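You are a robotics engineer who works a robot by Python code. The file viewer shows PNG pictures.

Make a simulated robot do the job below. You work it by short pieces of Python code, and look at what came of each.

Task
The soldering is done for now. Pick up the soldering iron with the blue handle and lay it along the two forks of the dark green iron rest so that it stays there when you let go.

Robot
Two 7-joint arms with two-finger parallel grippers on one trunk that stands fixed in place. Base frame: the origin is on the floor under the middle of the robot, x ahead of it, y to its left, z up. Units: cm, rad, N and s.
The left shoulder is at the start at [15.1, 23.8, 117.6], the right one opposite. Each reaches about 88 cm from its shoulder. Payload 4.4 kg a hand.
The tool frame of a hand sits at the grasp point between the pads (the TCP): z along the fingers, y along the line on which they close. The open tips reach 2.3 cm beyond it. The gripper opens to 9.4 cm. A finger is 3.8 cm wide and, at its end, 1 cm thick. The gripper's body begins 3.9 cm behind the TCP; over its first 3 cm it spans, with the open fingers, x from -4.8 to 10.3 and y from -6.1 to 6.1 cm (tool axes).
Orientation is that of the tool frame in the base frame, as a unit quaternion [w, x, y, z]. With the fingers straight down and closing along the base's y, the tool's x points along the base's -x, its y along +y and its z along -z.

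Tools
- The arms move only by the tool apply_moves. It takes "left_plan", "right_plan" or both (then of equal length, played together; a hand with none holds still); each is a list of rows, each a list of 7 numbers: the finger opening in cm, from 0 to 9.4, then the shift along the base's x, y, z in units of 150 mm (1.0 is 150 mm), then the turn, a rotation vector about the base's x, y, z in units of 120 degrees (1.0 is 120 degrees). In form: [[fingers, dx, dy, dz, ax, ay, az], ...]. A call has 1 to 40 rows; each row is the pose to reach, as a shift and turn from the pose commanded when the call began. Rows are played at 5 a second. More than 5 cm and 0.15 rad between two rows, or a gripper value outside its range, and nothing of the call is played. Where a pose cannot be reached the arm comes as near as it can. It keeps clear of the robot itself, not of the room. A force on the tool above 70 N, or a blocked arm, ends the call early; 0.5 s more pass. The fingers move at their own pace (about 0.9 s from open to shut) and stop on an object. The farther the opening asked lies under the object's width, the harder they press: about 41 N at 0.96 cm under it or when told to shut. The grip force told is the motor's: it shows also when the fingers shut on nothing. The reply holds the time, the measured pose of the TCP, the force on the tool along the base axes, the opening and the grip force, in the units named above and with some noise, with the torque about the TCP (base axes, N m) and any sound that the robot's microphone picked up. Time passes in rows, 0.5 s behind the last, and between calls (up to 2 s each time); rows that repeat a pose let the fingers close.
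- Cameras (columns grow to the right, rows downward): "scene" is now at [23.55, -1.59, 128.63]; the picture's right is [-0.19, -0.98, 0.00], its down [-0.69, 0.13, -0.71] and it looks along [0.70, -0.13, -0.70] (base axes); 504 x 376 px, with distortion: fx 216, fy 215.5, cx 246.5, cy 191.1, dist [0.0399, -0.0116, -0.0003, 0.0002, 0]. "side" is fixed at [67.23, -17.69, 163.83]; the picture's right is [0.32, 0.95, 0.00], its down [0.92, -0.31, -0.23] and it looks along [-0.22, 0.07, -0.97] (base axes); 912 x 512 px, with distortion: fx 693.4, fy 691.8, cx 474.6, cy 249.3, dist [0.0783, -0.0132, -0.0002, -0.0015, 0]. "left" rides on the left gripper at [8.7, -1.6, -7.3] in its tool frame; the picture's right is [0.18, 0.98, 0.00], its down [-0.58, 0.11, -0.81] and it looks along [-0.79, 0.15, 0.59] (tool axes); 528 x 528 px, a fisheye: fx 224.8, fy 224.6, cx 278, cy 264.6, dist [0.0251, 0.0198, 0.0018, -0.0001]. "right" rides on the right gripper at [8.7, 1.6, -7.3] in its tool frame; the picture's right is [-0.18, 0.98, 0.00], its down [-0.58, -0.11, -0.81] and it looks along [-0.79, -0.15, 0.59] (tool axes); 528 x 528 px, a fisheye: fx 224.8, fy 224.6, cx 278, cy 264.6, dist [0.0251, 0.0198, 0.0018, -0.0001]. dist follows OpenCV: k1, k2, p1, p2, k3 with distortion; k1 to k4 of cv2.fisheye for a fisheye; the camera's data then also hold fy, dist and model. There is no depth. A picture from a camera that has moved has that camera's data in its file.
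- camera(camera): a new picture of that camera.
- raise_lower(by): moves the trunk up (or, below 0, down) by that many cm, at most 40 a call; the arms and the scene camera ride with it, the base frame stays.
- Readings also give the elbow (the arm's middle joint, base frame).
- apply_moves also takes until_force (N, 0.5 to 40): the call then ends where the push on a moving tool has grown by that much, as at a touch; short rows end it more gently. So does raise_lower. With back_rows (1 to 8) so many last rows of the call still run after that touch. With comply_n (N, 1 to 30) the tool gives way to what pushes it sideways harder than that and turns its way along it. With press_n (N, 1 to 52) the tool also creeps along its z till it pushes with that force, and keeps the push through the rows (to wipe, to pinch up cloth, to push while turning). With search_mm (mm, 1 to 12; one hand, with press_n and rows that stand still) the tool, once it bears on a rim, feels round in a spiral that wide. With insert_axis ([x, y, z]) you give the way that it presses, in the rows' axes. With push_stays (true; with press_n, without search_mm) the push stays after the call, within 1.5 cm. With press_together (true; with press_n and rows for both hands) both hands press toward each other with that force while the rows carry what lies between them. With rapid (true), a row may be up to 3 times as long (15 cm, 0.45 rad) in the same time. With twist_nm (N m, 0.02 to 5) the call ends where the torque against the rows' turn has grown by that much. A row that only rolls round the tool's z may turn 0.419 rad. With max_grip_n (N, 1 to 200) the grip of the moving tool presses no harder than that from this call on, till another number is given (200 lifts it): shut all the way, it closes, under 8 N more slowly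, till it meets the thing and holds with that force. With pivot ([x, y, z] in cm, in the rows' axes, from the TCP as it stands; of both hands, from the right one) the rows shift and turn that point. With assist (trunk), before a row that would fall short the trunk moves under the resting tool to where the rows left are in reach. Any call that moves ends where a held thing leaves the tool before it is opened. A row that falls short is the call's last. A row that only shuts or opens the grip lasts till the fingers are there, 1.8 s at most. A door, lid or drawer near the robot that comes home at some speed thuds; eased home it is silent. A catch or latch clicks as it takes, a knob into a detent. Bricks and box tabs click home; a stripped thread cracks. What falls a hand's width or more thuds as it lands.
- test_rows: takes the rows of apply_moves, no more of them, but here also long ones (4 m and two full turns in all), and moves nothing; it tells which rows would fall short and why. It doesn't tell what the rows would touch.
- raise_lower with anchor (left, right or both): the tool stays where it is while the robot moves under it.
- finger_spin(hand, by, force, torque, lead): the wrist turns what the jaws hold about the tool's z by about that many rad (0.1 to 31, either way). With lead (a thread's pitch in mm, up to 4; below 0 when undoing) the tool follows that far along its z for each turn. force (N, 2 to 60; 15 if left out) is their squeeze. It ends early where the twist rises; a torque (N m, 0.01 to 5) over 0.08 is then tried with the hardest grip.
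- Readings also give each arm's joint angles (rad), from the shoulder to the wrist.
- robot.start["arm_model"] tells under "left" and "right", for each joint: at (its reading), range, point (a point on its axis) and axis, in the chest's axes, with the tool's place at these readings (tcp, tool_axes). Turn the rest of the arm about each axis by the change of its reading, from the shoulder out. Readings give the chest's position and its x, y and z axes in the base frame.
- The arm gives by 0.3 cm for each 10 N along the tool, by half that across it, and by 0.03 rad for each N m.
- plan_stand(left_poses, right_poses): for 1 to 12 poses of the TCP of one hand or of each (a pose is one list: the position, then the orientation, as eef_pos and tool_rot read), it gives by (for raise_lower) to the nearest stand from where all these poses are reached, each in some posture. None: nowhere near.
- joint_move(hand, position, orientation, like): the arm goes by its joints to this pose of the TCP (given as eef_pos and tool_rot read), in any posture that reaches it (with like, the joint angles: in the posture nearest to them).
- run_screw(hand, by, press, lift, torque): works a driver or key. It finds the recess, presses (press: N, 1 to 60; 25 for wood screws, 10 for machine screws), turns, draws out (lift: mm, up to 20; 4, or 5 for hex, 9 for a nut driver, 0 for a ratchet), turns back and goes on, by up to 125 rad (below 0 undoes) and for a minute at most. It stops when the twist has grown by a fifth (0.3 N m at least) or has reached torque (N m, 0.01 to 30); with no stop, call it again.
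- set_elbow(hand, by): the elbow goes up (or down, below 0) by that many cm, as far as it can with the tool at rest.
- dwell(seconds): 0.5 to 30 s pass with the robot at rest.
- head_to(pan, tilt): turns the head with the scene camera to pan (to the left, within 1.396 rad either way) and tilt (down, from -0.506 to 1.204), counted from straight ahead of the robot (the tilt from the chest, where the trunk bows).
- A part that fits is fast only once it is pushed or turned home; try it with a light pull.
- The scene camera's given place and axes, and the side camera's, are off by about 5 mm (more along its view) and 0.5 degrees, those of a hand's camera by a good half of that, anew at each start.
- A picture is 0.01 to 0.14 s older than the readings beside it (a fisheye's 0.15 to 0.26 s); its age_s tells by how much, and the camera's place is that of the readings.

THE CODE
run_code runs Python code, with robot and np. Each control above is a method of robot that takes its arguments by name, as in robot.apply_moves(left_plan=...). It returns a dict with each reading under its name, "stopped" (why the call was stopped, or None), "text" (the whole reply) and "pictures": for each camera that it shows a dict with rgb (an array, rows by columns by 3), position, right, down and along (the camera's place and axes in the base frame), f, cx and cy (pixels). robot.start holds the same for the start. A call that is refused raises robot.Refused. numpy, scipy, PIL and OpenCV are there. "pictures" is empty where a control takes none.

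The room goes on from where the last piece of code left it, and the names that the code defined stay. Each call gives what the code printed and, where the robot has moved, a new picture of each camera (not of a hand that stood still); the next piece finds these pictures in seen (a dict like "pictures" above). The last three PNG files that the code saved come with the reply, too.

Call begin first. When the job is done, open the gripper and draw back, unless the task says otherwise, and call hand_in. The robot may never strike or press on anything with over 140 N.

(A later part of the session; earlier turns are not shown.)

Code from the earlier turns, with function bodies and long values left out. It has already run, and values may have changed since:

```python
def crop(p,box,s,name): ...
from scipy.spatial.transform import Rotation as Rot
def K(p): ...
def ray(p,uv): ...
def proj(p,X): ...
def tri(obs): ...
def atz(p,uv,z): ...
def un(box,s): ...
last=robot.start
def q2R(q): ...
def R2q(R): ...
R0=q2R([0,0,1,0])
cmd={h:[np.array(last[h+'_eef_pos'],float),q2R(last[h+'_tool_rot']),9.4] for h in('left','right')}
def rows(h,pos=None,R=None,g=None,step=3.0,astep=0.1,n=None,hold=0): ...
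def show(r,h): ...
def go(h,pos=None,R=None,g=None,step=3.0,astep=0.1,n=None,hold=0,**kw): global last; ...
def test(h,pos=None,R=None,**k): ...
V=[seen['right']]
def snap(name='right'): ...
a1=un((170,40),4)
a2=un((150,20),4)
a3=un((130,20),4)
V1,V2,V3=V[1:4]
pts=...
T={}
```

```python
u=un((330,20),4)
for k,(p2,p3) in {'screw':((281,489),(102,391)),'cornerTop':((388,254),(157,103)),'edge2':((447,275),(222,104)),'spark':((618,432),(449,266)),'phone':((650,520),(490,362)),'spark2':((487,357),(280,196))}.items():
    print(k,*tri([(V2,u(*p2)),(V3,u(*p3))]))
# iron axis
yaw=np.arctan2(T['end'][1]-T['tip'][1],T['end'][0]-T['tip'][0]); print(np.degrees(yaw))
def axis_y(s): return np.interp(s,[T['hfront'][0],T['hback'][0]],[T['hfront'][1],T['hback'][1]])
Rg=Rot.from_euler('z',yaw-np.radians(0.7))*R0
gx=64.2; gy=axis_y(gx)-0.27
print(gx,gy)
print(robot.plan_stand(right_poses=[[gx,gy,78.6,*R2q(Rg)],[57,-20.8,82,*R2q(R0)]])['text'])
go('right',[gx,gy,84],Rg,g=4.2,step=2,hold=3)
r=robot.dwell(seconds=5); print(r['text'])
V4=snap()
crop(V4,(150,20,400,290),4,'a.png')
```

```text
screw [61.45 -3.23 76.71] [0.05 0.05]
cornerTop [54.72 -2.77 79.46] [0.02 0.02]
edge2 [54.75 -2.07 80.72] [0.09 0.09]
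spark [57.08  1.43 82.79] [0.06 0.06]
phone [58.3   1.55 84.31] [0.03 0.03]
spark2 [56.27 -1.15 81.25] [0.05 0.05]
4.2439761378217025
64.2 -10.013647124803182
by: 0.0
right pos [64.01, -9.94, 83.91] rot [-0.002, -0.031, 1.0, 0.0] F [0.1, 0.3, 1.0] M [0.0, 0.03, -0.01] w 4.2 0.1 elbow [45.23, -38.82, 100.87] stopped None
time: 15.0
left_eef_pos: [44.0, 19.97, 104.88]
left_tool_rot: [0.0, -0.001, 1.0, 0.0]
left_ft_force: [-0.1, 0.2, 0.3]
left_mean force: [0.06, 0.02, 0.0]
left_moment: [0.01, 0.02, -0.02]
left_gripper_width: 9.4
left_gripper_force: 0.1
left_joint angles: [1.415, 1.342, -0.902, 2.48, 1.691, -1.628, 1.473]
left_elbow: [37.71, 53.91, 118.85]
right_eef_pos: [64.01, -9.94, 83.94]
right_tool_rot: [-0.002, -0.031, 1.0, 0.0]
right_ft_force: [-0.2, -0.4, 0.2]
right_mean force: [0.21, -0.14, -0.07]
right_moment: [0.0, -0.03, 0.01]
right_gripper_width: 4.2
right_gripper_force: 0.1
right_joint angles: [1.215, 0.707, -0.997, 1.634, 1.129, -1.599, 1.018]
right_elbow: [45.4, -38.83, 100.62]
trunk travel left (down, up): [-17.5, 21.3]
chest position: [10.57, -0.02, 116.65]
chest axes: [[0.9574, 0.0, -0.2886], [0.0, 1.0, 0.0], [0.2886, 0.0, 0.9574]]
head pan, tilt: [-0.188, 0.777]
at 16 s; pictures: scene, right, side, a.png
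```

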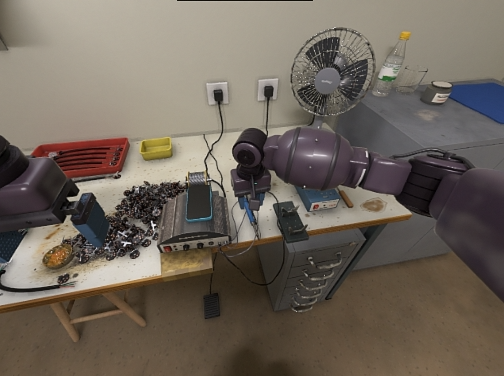

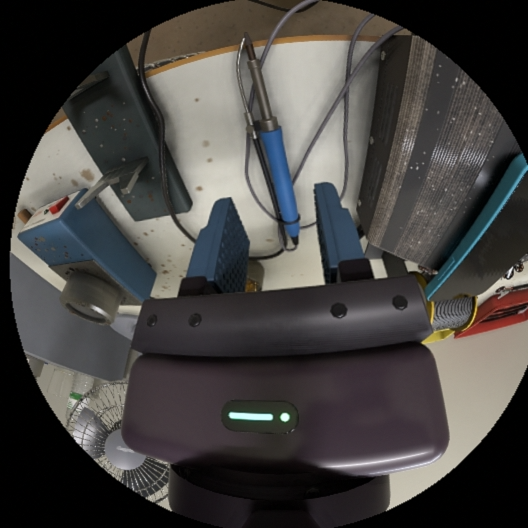

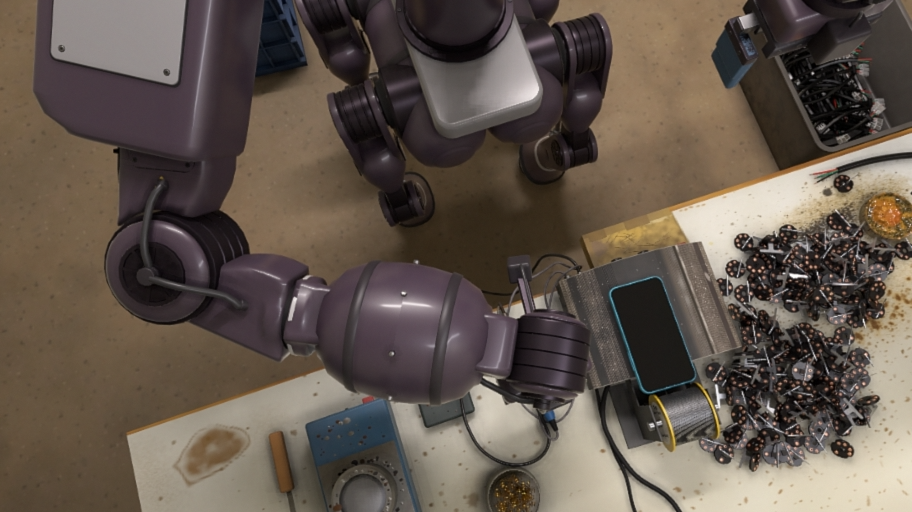

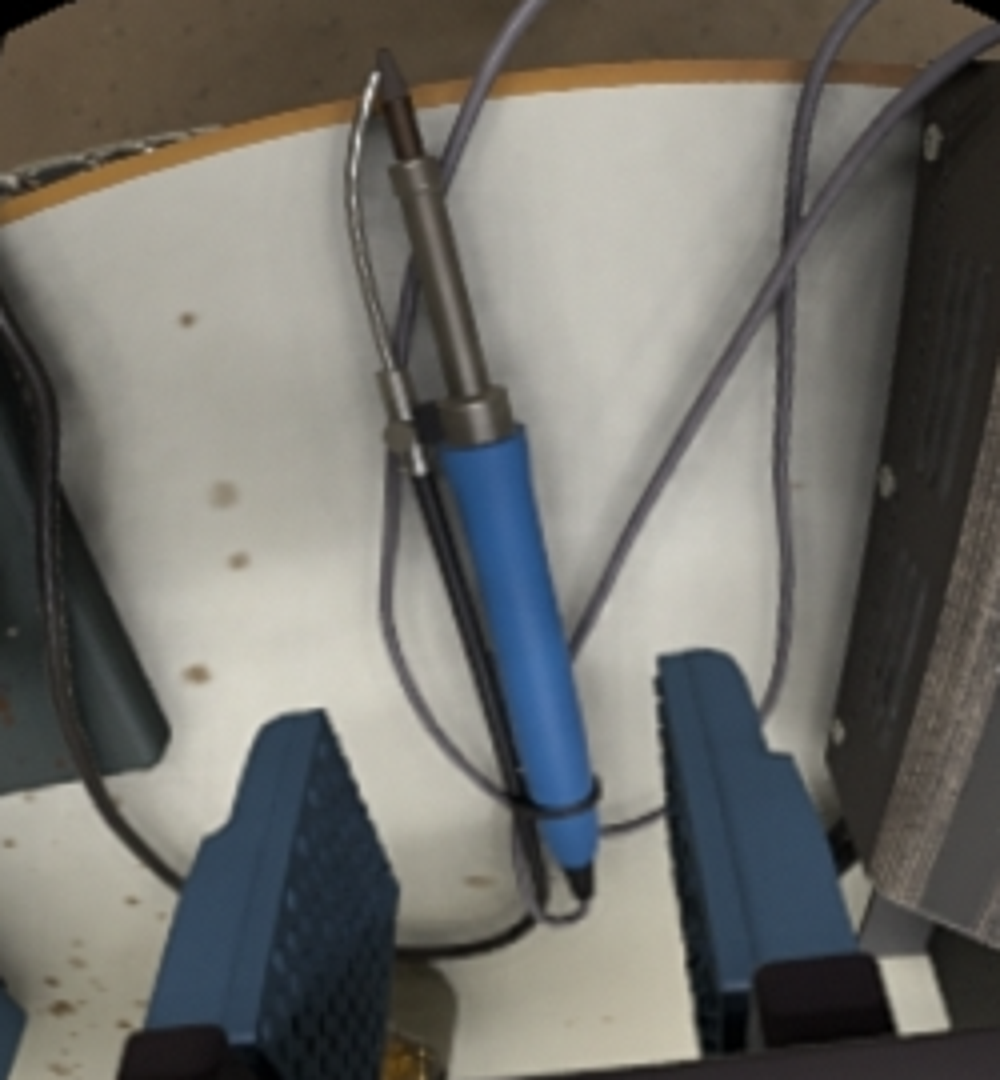

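```python
a4=un((150,20),4)
for k,uv in {'tip':(383,50),'sleeve':(415,165),'hfront':(484,441),'tie':(562,800),'hback':(577,860),'end':(583,897),'clamp':(399,437),'spot':(186,320),'spot2':(196,675),'spot3':(238,561)}.items():
    print(k,*tri(pts[k]+[(V4,a4(*uv))]), proj(V4,T[k])[0]-a4(*uv))
# widths
for nm,e in {'front':((440,452),(526,433)),'mid':((487,640),(563,620)),'tube':((462,645),(563,620))}.items():
    p,q=[atz(V4,a4(*x),76.85) for x in e]; print(nm,p,q,q-p)
def curvez(pA,uvA,pB,curveB):
    best=None
    cb=np.array(curveB,float); t=np.linspace(0,len(cb)-1,300)
    cb=np.stack([np.interp(t,range(len(cb)),cb[:,i]) for i in(0,1)],1)
    for z in np.arange(74,82,.02):
        X=atz(pA,uvA,z); d=np.min(np.linalg.norm(cb-proj(pB,X),axis=1))
        if best is None or d<best[0]: best=(d,X)
    return best
cb=[a2(*x) for x in [(795,597),(830,535),(870,475),(905,420),(937,372)]]
for uv in [(578,650),(610,580),(650,500),(700,410)]: print('diag',curvez(V4,a4(*uv),V2,cb))
cb=[a2(*x) for x in [(684,480),(672,530),(663,590),(675,650),(705,697),(740,722)]]
for uv in [(392,500),(385,600),(400,670),(440,745)]: print('right',curvez(V4,a4(*uv),V2,cb))
cb=[a2(*x) for x in [(710,490),(722,560),(735,640),(745,710)]]
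for uv in [(430,500),(458,600),(490,700)]: print('tube',curvez(V4,a4(*uv),V2,cb))
# finger tip corners
Rm=q2R(last['right_tool_rot']); pm=np.array(last['right_eef_pos'])
for uv,y in [((325,710),-2.1),((658,656),2.1),((400,888),-2.1)]:
    o,d=ray(V4,a4(*uv)); o=Rm.inv().apply(o-pm); d=Rm.inv().apply(d); print(o+d*(y-o[1])/d[1], o+d*(2.3-o[2])/d[2])
```

```text
tip [ 54.18 -10.47  76.38] [0.03 0.08 0.02 0.07] [-1.02  1.36]
sleeve [ 55.88 -10.33  76.54] [0.04 0.13 0.09 0.08] [-2.14  0.77]
hfront [60.42 -9.98 76.63] [0.09 0.05 0.04 0.09] [-1.68  1.15]
tie [68.45 -9.42 76.71] [0.02 0.04 0.05] [-1.06  0.08]
hback [70.12 -9.26 76.94] [0.03 0.07 0.09] [-1.72  0.06]
end [71.29 -9.19 77.04] [0.02 0.05 0.07] [-1.12 -0.21]
clamp [ 60.13 -11.21  76.8 ] [0.04 0.07 0.09 0.1 ] [1.36 1.87]
spot [ 57.54 -14.46  75.88] [0.03 0.07 0.06 0.05] [-1.2   0.65]
spot2 [ 64.63 -16.73  75.77] [0.04 0.03 0.05 0.03] [-0.73  0.3 ]
spot3 [ 62.25 -14.97  75.77] [0.03 0.04 0.04 0.04] [-0.81  0.49]
front [ 60.37 -10.62  76.85] [60.23 -9.21 76.85] [-0.14  1.41  0.  ]
mid [ 64.14 -10.39  76.85] [63.87 -8.96 76.85] [-0.27  1.43  0.  ]
tube [ 64.19 -10.87  76.85] [63.87 -8.96 76.85] [-0.32  1.91  0.  ]
diag (np.float64(1.401573063457343), array([65.04, -8.74, 76.1 ]))
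diag (np.float64(0.0155001604193772), array([63.7 , -8.01, 75.78]))
diag (np.float64(0.05200153804756769), array([61.89, -7.23, 76.24]))
diag (np.float64(0.025527611179828557), array([60.16, -6.39, 76.56]))
right (np.float64(0.10136318633041054), array([ 61.55, -11.77,  75.76]))
right (np.float64(0.04282938069281847), array([ 63.55, -12.31,  75.86]))
right (np.float64(0.02914321852044855), array([ 65.3 , -12.39,  75.74]))
right (np.float64(0.0686692463948426), array([ 67.29, -11.91,  75.86]))
tube (np.float64(0.07571313422233278), array([ 61.47, -11.03,  76.22]))
tube (np.float64(0.045275586835930755), array([ 63.46, -10.85,  76.42]))
tube (np.float64(0.087659561194474), array([ 65.86, -10.59,  76.38]))
[ 2.12 -2.1   2.36] [ 2.16 -2.08  2.3 ]
[ 4.82  2.1  -1.62] [2.18 2.34 2.3 ]
[-1.57 -2.1   2.37] [-1.49 -2.07  2.3 ]
at 16 s; pictures: none, as the robot has not moved
```

```python
go('right',[64.4,-10.05,80.0],Rg,step=1.5)
go('right',[64.4,-10.05,78.4],Rg,step=0.2,until_force=2.5)
r=robot.dwell(seconds=2); print(r['right_eef_pos'],r['right_mean force'],r['right_moment'])
V5=snap()
crop(V5,(150,0,400,300),4,'a.png')
```

```text
right pos [64.33, -10.08, 79.99] rot [-0.002, -0.031, 1.0, 0.0] F [-0.2, -0.4, -0.3] M [-0.01, 0.01, -0.01] w 4.2 0.0 elbow [44.38, -38.27, 98.93] stopped None
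time: 18.8
left_eef_pos: [43.99, 19.96, 104.88]
left_tool_rot: [0.0, -0.001, 1.0, 0.0]
left_ft_force: [-0.3, 0.2, 0.4]
left_moment: [0.0, -0.01, -0.01]
left_gripper_width: 9.4
left_gripper_force: 0.0
left_joint angles: [1.415, 1.342, -0.902, 2.48, 1.693, -1.628, 1.473]
left_elbow: [37.71, 53.91, 118.85]
right_eef_pos: [64.35, -10.11, 78.69]
right_tool_rot: [-0.002, -0.031, 1.0, 0.0]
right_ft_force: [-0.4, -0.2, 0.4]
right_moment: [-0.02, -0.01, -0.02]
right_gripper_width: 4.2
right_gripper_force: 0.1
right_joint angles: [1.164, 0.661, -1.031, 1.539, 1.066, -1.513, 0.969]
right_elbow: [44.3, -38.06, 97.97]
right joints allow a turn about the tool's z of: [2.793, -4.014]
trunk travel left (down, up): [-17.5, 21.4]
chest position: [10.57, -0.02, 116.65]
chest axes: [[0.9574, 0.0, -0.2886], [0.0, 1.0, 0.0], [0.2886, 0.0, 0.9574]]
head pan, tilt: [-0.188, 0.777]
stopped in row 8 (right hand): the force on the tool changed by as much as was asked; the commanded pose now lies on the row's line, as far along as the tool got
right pos [64.35, -10.11, 78.69] rot [-0.002, -0.031, 1.0, 0.0] F [-0.4, -0.2, 0.4] M [-0.02, -0.01, -0.02] w 4.2 0.1 elbow [44.3, -38.06, 97.97] stopped stopped in row 8 (right hand): the force on the tool changed by as much as was asked; the commanded pose now lies on the row's line, as far along as the tool got
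[64.36, -10.11, 78.69] [0.09, -0.02, 0.19] [0.01, 0.01, 0.02]
at 21 s; pictures: scene, right, side, a.png
```

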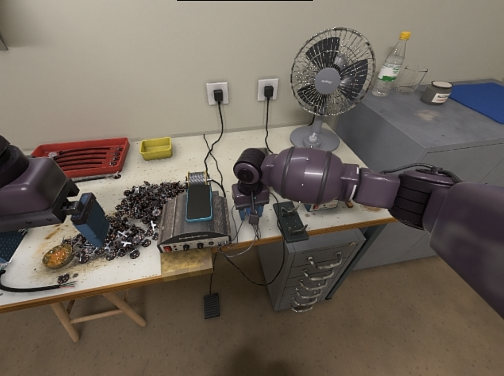

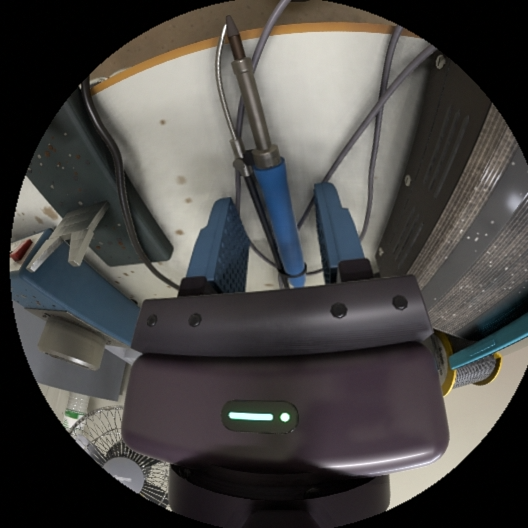

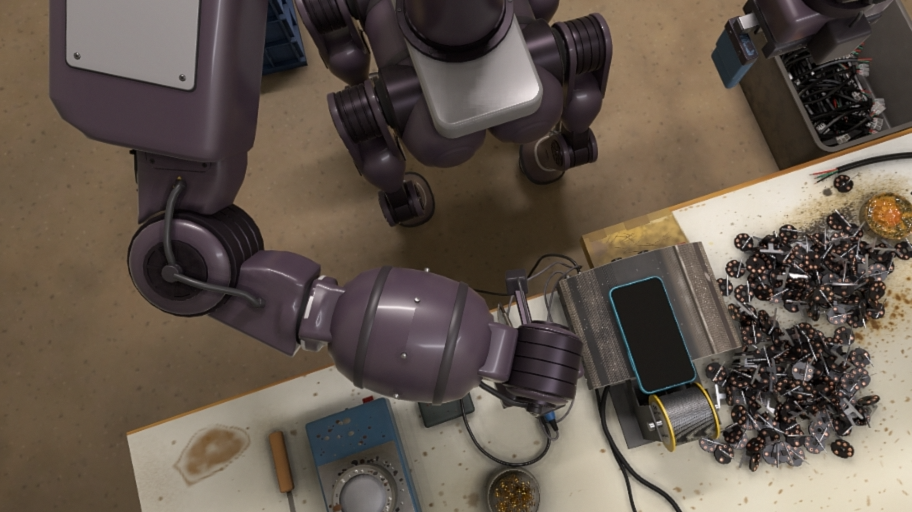

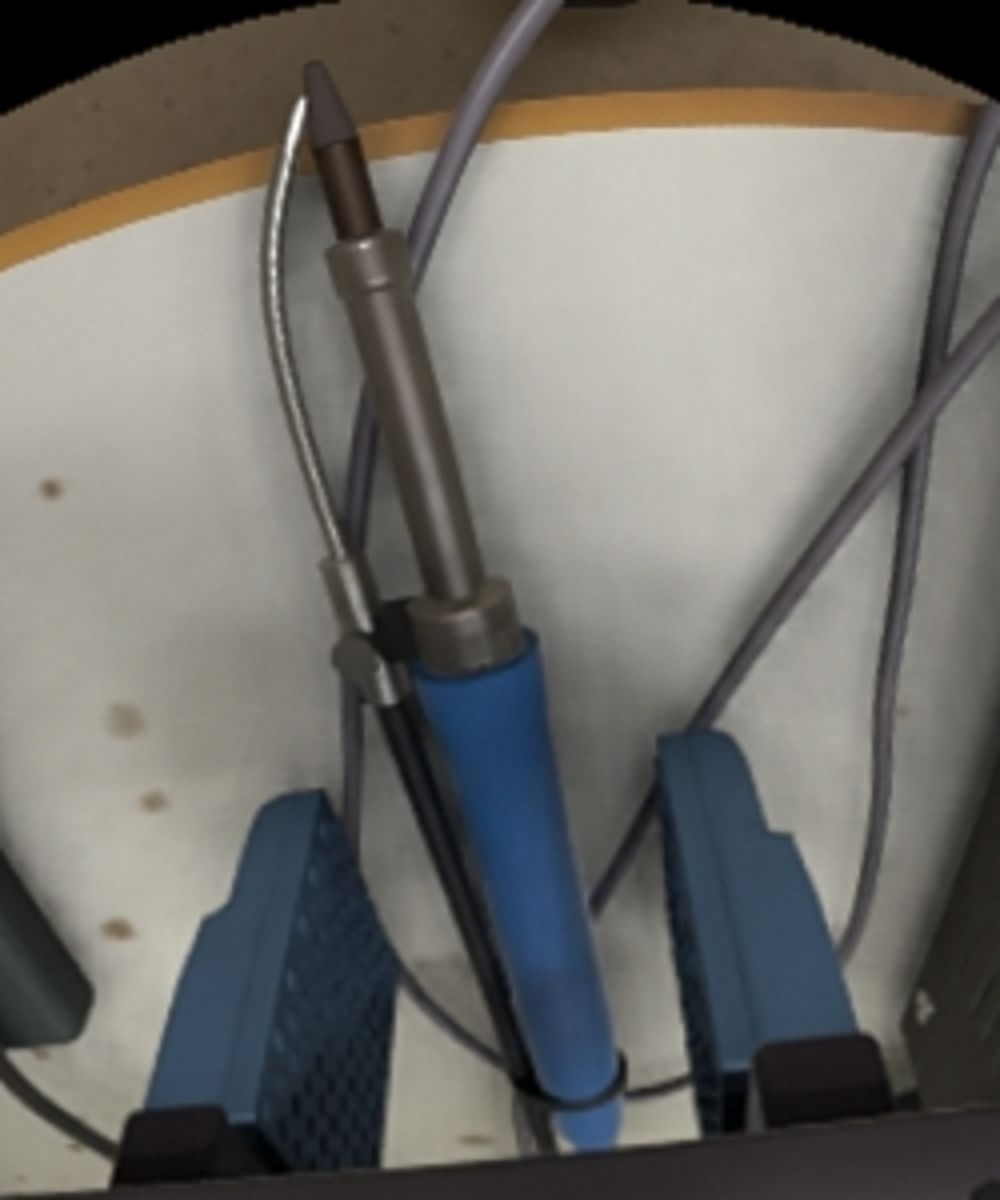

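```python
a5=un((150,0),4)
Rm=q2R(last['right_tool_rot']); pm=np.array(last['right_eef_pos'])
o4={'tip':(383,50),'sleeve':(415,165),'hfront':(484,441),'tie':(562,800),'clamp':(399,437),'spot':(186,320),'spot2':(196,675),'spot3':(238,561)}
for k,uv in {'tip':(314,62),'sleeve':(364,243),'hfront':(478,662),'clamp':(352,660),'spot':(50,489),'spot2':(117,929),'spot3':(153,802)}.items():
    X,e=tri(pts[k]+[(V4,a4(*o4[k])),(V5,a5(*uv))]); print(k,X,e,'tool',Rm.inv().apply(X-pm))
cb=[a5(*x) for x in [(383,710),(430,840),(470,950),(515,1070)]]
cb=[a5(*x) for x in [(397,712),(442,835),(483,950),(522,1070)]]
for uv in [(722,560),(735,640),(716,520)]: print('tube',curvez(V2,a2(*uv),V5,cb))
cb=[a5(*x) for x in [(597,905),(650,805),(710,710),(790,595),(880,470),(940,380)]]
for uv in [(810,570),(830,535),(870,475),(905,420)]: print('diag',curvez(V2,a2(*uv),V5,cb))
cb=[a5(*x) for x in [(352,700),(350,820),(372,920),(405,980),(500,1057)]]
for uv in [(672,530),(663,590),(675,650)]: print('right',curvez(V2,a2(*uv),V5,cb))
# finger corners at two openings
Pc=V5
def toolray(uv):
    o,d=ray(V5,uv); return Rm.inv().apply(o-pm),Rm.inv().apply(d)
for uv in [a3(233,748),a3(330,912),a2(862,638),a2(840,828),a5(325,790),a5(400,968),a5(658,736)]:
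    o,d=toolray(uv); print(o+d*(2.3-o[2])/d[2])
```

```text
tip [ 54.17 -10.45  76.34] [0.04 0.1  0.01 0.05 0.08] tool [10.17  0.29  2.39]
sleeve [ 55.89 -10.3   76.48] [0.06 0.15 0.08 0.06 0.06] tool [8.45 0.33 2.24]
hfront [60.45 -9.95 76.6 ] [0.07 0.07 0.07 0.09 0.11] tool [3.87 0.4  2.1 ]
clamp [ 60.12 -11.22  76.85] [0.04 0.07 0.09 0.11 0.05] tool [ 4.28 -0.84  1.86]
spot [ 57.56 -14.46  75.85] [0.02 0.07 0.07 0.05 0.05] tool [ 7.03 -3.92  2.86]
spot2 [ 64.62 -16.72  75.82] [0.03 0.03 0.07 0.05 0.09] tool [ 0.13 -6.61  2.87]
spot3 [ 62.25 -14.97  75.81] [0.01 0.04 0.06 0.06 0.09] tool [ 2.38 -4.72  2.89]
tube (np.float64(0.10824854100684128), array([ 63.39, -10.83,  76.2 ]))
tube (np.float64(0.03175654736027009), array([ 65.99, -10.57,  76.3 ]))
tube (np.float64(0.06978620285809128), array([ 62.15, -10.94,  76.24]))
diag (np.float64(0.061134343075811975), array([64.55, -8.1 , 75.16]))
diag (np.float64(0.021284092674393015), array([63.32, -7.61, 75.42]))
diag (np.float64(0.045314296571369504), array([60.8 , -7.09, 77.1 ]))
diag (np.float64(0.10123260965948024), array([59.61, -6.  , 76.44]))
right (np.float64(0.11357897491559506), array([ 62.64, -12.05,  75.56]))
right (np.float64(0.07159095555113346), array([ 64.67, -12.43,  75.26]))
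right (np.float64(0.08125701151483611), array([ 66.6 , -12.26,  75.56]))
[ 2.23 -4.57  2.3 ]
[-1.41 -4.6   2.3 ]
[2.23 5.05 2.3 ]
[-1.19  4.99  2.3 ]
[ 2.24 -1.94  2.3 ]
[-1.36 -1.93  2.3 ]
[2.26 2.42 2.3 ]
at 21 s; pictures: none, as the robot has not moved
```

```python
for i in range(5):
    p=cmd['right'][0]+[0,0,-0.1]
    pl,new=rows('right',p,n=1,hold=5)
    r=robot.apply_moves(right_plan=pl); last=r; cmd['right']=list(new)
    print(p,r['right_eef_pos'],r.get('right_mean force'),r['right_moment'],r['stopped'])
    if r['right_mean force'][2]>2.5: break
V6=snap()
crop(V6,(150,0,400,300),4,'a.png')
```

```text
[ 64.35 -10.11  78.59] [64.36, -10.11, 78.67] [0.19, -0.19, 2.31] [0.04, 0.03, 0.03] None
[ 64.35 -10.11  78.49] [64.36, -10.11, 78.66] [0.18, -0.5, 5.03] [0.0, 0.0, -0.02] None
at 24 s; pictures: scene, side, a.png
```

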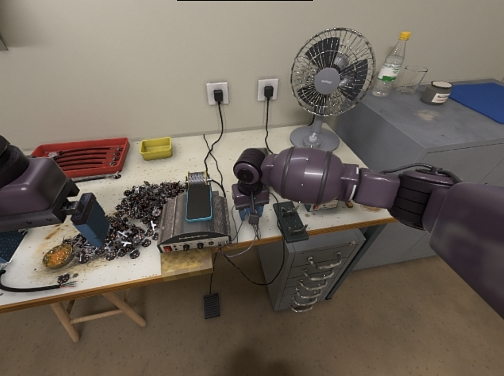

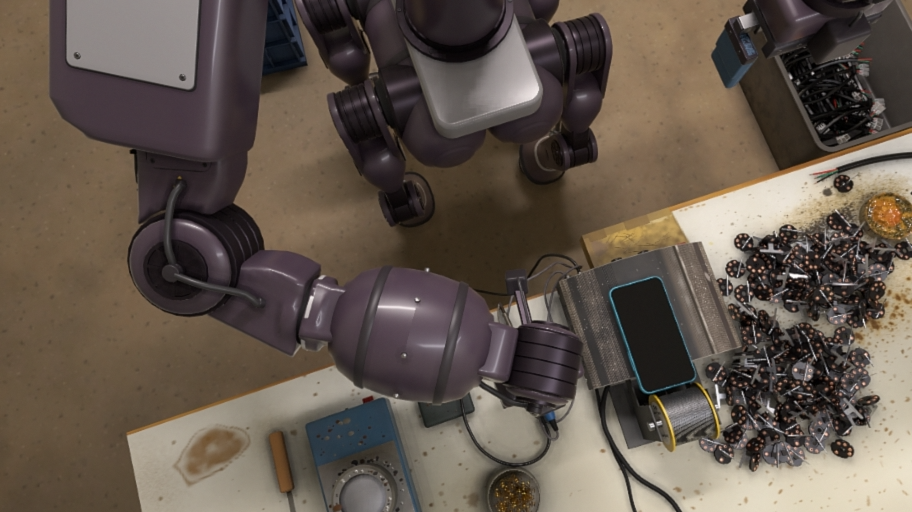

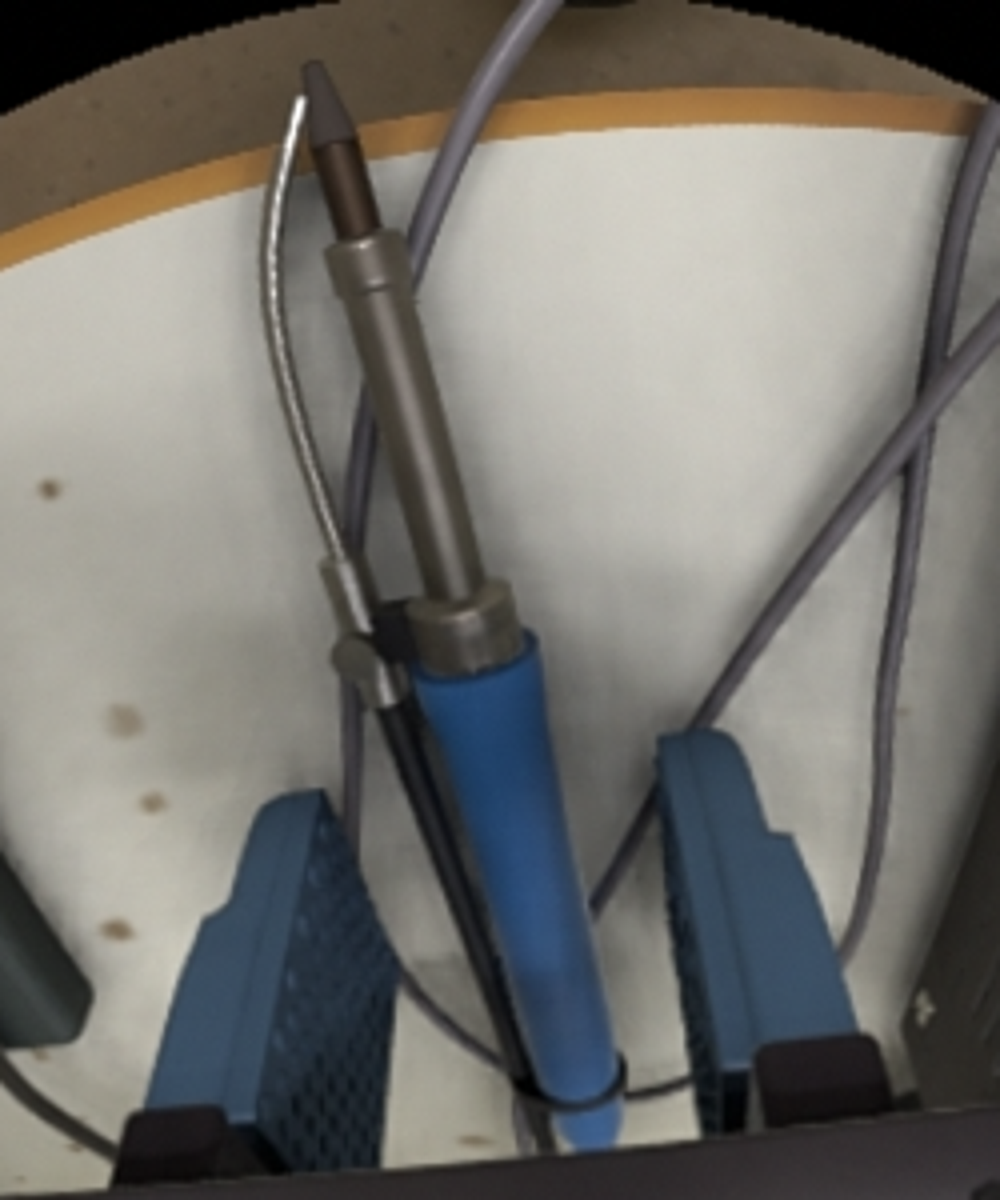

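```python
go('right',[64.35,-10.11,78.75],n=1,hold=2)
go('right',g=2.8,n=1,hold=2)
go('right',g=0.0,n=1,hold=8,max_grip_n=15)
print(last['text'])
V7=snap()
crop(V7,(150,0,400,300),4,'a.png')
```

```text
right pos [64.3, -10.05, 78.57] rot [-0.002, -0.031, 1.0, -0.001] F [0.7, 1.1, -0.4] M [0.01, 0.01, -0.05] w 4.23 0.0 elbow [44.2, -38.1, 98.26] stopped None
right pos [64.31, -10.05, 78.6] rot [-0.001, -0.031, 1.0, 0.0] F [-0.2, 0.3, 0.8] M [-0.01, 0.03, 0.02] w 2.79 0.1 elbow [44.2, -38.1, 98.26] stopped None
right pos [64.31, -10.05, 78.62] rot [-0.001, -0.031, 1.0, -0.001] F [0.0, -1.1, -0.2] M [0.01, 0.02, 0.01] w 2.01 11.9 elbow [44.2, -38.1, 98.26] stopped None
time: 29.3
left_eef_pos: [44.0, 19.96, 104.88]
left_tool_rot: [0.0, -0.001, 1.0, 0.0]
left_ft_force: [0.1, -0.8, -0.5]
left_mean force: [-0.11, 0.15, 0.09]
left_moment: [0.04, 0.0, 0.03]
left_gripper_width: 9.4
left_gripper_force: 0.1
left_joint angles: [1.415, 1.342, -0.902, 2.48, 1.693, -1.628, 1.473]
left_elbow: [37.71, 53.91, 118.85]
right_eef_pos: [64.31, -10.05, 78.62]
right_tool_rot: [-0.001, -0.031, 1.0, -0.001]
right_ft_force: [0.0, -1.1, -0.2]
right_mean force: [0.02, -0.02, -0.17]
right_moment: [0.01, 0.02, 0.01]
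right_gripper_width: 2.01
right_gripper_force: 11.9
right_joint angles: [1.162, 0.663, -1.031, 1.543, 1.065, -1.515, 0.972]
right_elbow: [44.2, -38.1, 98.26]
right joints allow a turn about the tool's z of: [2.793, -4.014]
trunk travel left (down, up): [-17.5, 21.4]
chest position: [10.57, -0.02, 116.65]
chest axes: [[0.9574, 0.0, -0.2886], [0.0, 1.0, 0.0], [0.2886, 0.0, 0.9574]]
head pan, tilt: [-0.188, 0.777]
at 30 s; pictures: scene, right, side, a.png
```

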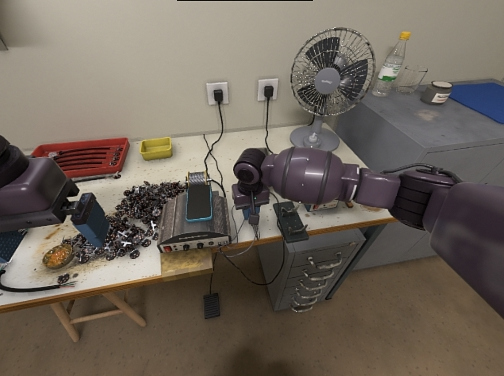

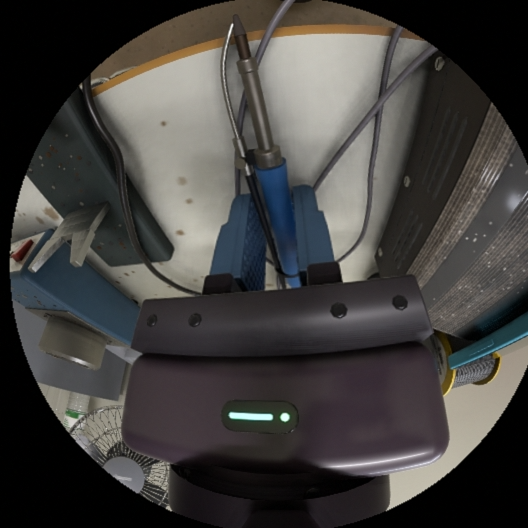

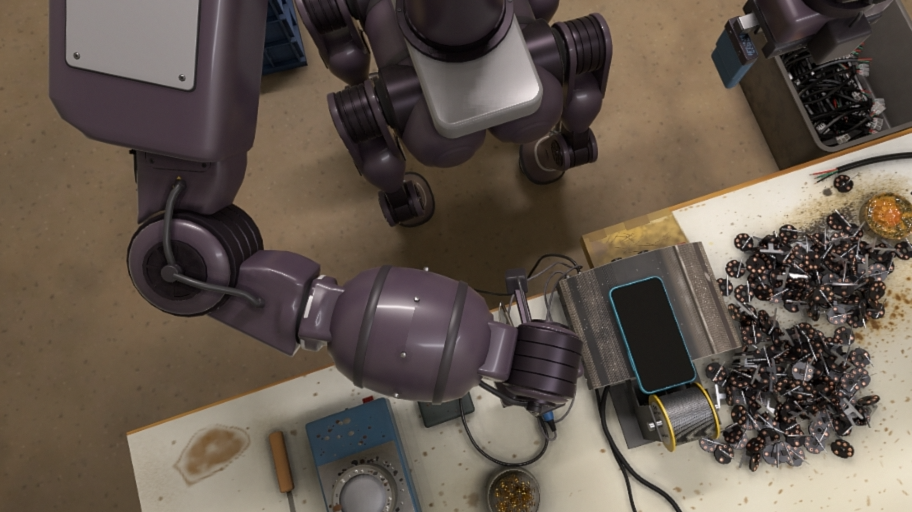

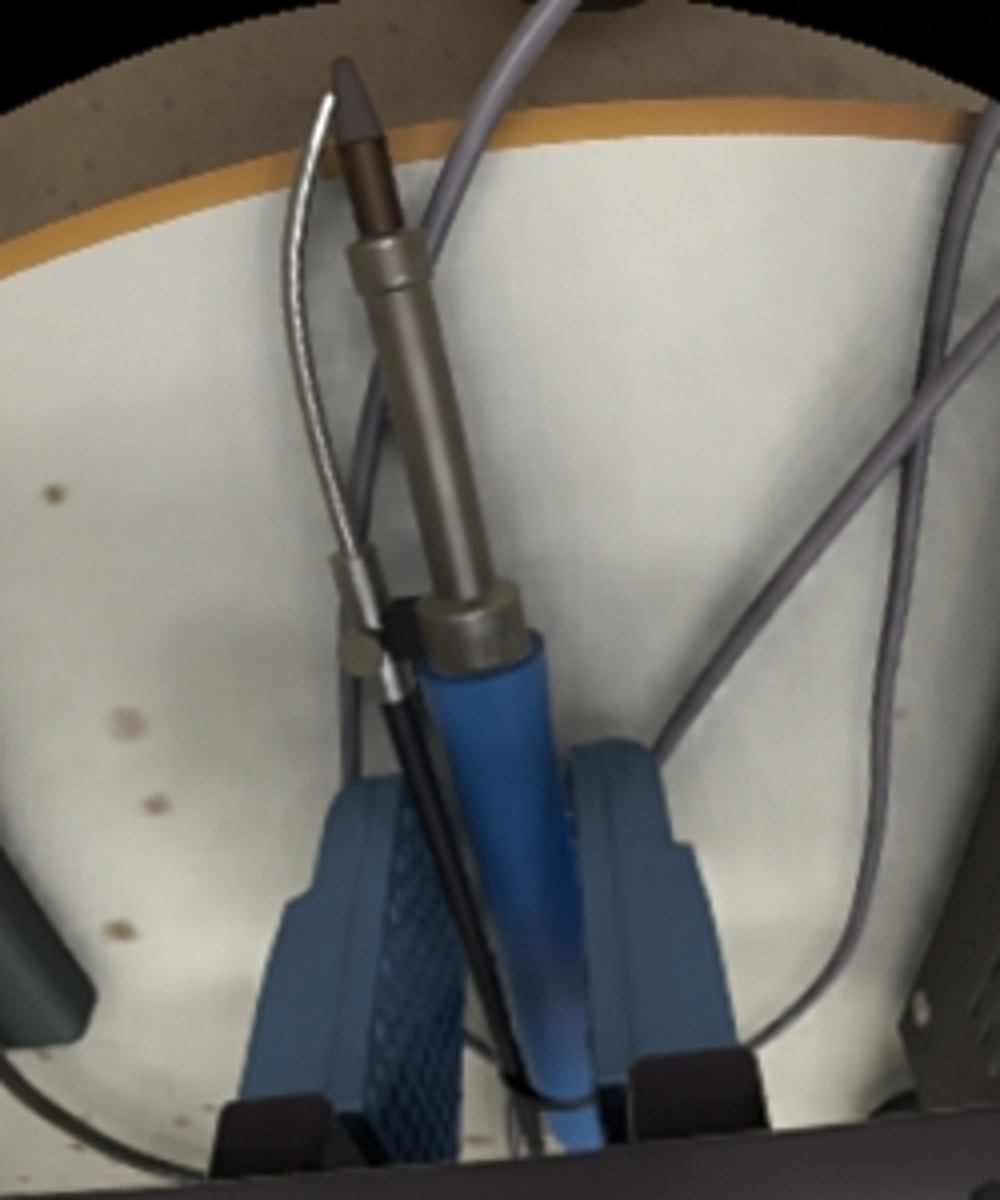

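```python
go('right',cmd['right'][0]+[0,0,3],step=0.5,hold=3)
r=robot.dwell(seconds=4); print(r['right_mean force'],r['right_moment'],r['right_gripper_width'],r['right_gripper_force'])
V8=snap()
crop(V8,(150,0,400,300),4,'a.png')
crop(snap('scene'),(200,150,330,300),7,'b.png')
```

```text
right pos [64.27, -10.05, 81.63] rot [-0.001, -0.031, 1.0, -0.001] F [0.5, 0.4, -1.0] M [-0.05, 0.02, 0.03] w 2.01 12.0 elbow [44.77, -38.63, 99.77] stopped None
[-0.11, -0.07, -0.94] [-0.02, -0.02, -0.02] 2.01 12.8
at 37 s; pictures: scene, right, side, a.png, b.png
```

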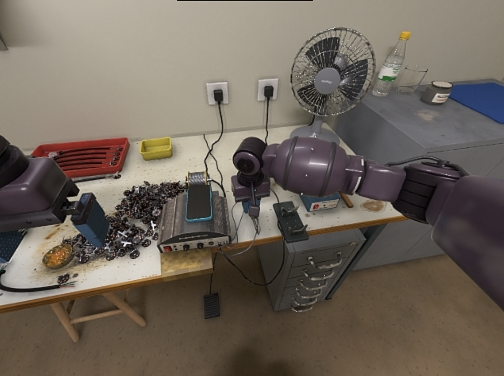

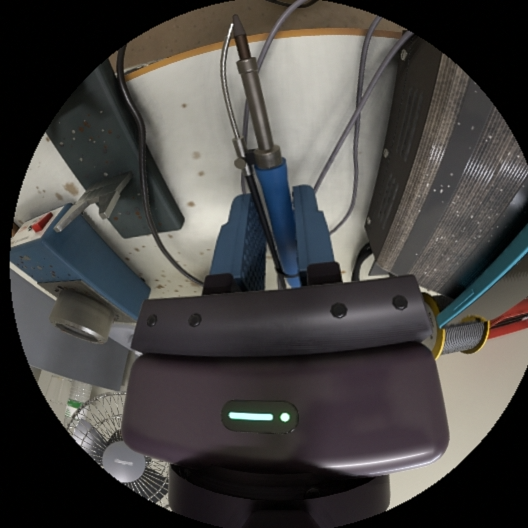

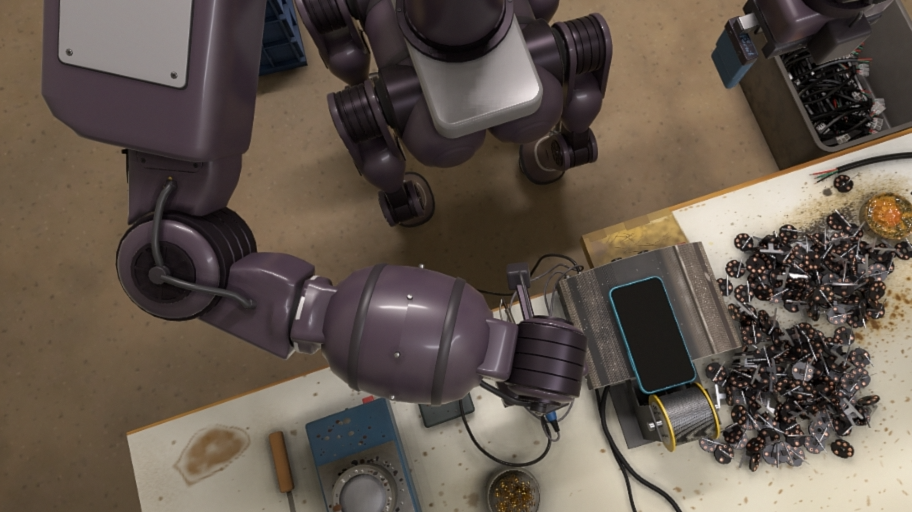

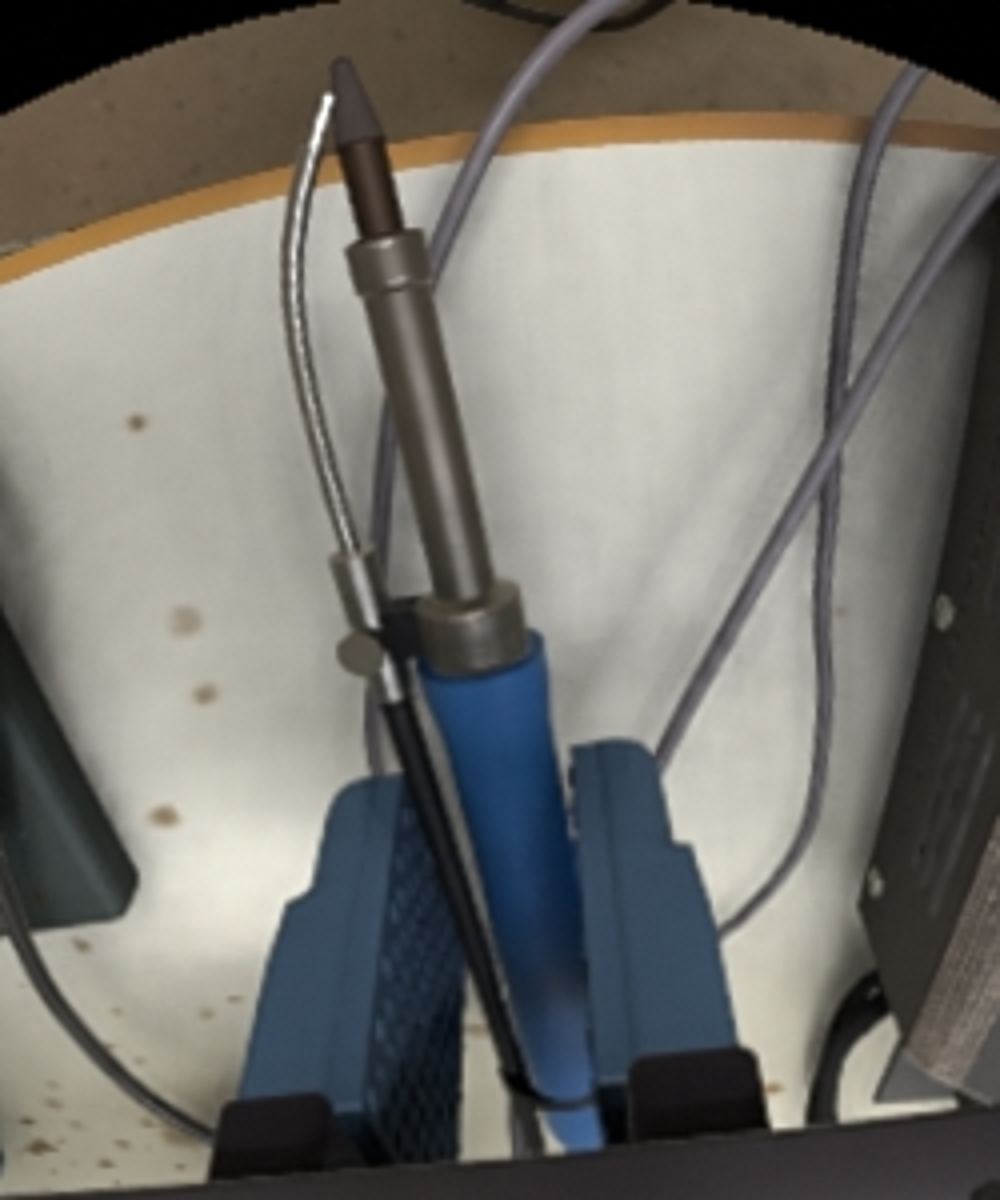

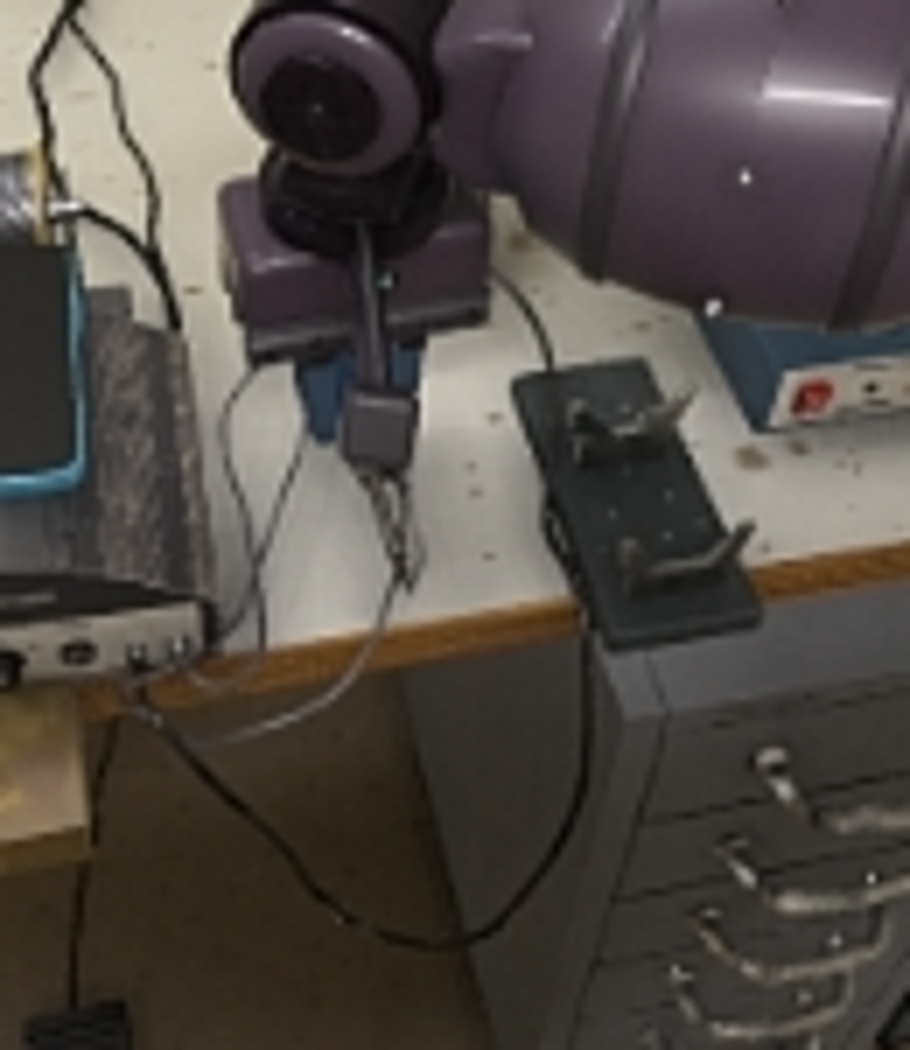

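```python
def toolray(uv,pic,rd):
    Rm=q2R(rd['right_tool_rot']); pm=np.array(rd['right_eef_pos'])
    o,d=ray(pic,uv); return Rm.inv().apply(o-pm),Rm.inv().apply(d)
H={}
for k,uv,z in [('tip',(342,60),2.3),('sleeve',(387,243),2.2),('hfront',(482,660),2.03),('tie',(556,1075),1.8),('tubeF',(400,703),2.1),('tubeB',(520,1070),2.1)]:
    o,d=toolray(a5(*uv),V8,r); H[k]=o+d*(z-o[2])/d[2]; print(k,H[k])
go('right',[64.3,-10.05,86.0],step=0.7)
go('right',[62.5,-15.5,86.0],Rot.from_euler('z',np.radians(1.0))*R0,step=0.7,hold=2)
r=robot.dwell(seconds=2); print(r['right_mean force'],r['right_moment'],r['right_gripper_width'],r['right_gripper_force'])
crop(snap(),(100,0,400,300),4,'a.png')
crop(snap('side'),(370,230,630,512),4,'b.png')
```

```text
tip [10.2   0.53  2.3 ]
sleeve [8.46 0.51 2.2 ]
hfront [3.86 0.44 2.03]
tie [-4.01  0.07  1.8 ]
tubeF [ 3.45 -0.65  2.1 ]
tubeB [-4.15 -0.59  2.1 ]
right pos [64.23, -9.83, 86.01] rot [-0.001, -0.031, 1.0, -0.001] F [-1.0, 0.2, -0.7] M [-0.02, 0.03, -0.01] w 2.01 12.4 elbow [45.76, -39.07, 101.13] stopped None
right pos [62.49, -15.36, 85.74] rot [0.004, -0.008, 1.0, -0.001] F [0.0, 0.0, -0.6] M [0.04, 0.0, 0.01] w 2.01 12.6 elbow [42.5, -43.88, 101.53] stopped None
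[0.05, -0.07, -0.74] [0.0, -0.02, 0.0] 2.01 12.5
at 44 s; pictures: scene, right, side, a.png, b.png
```

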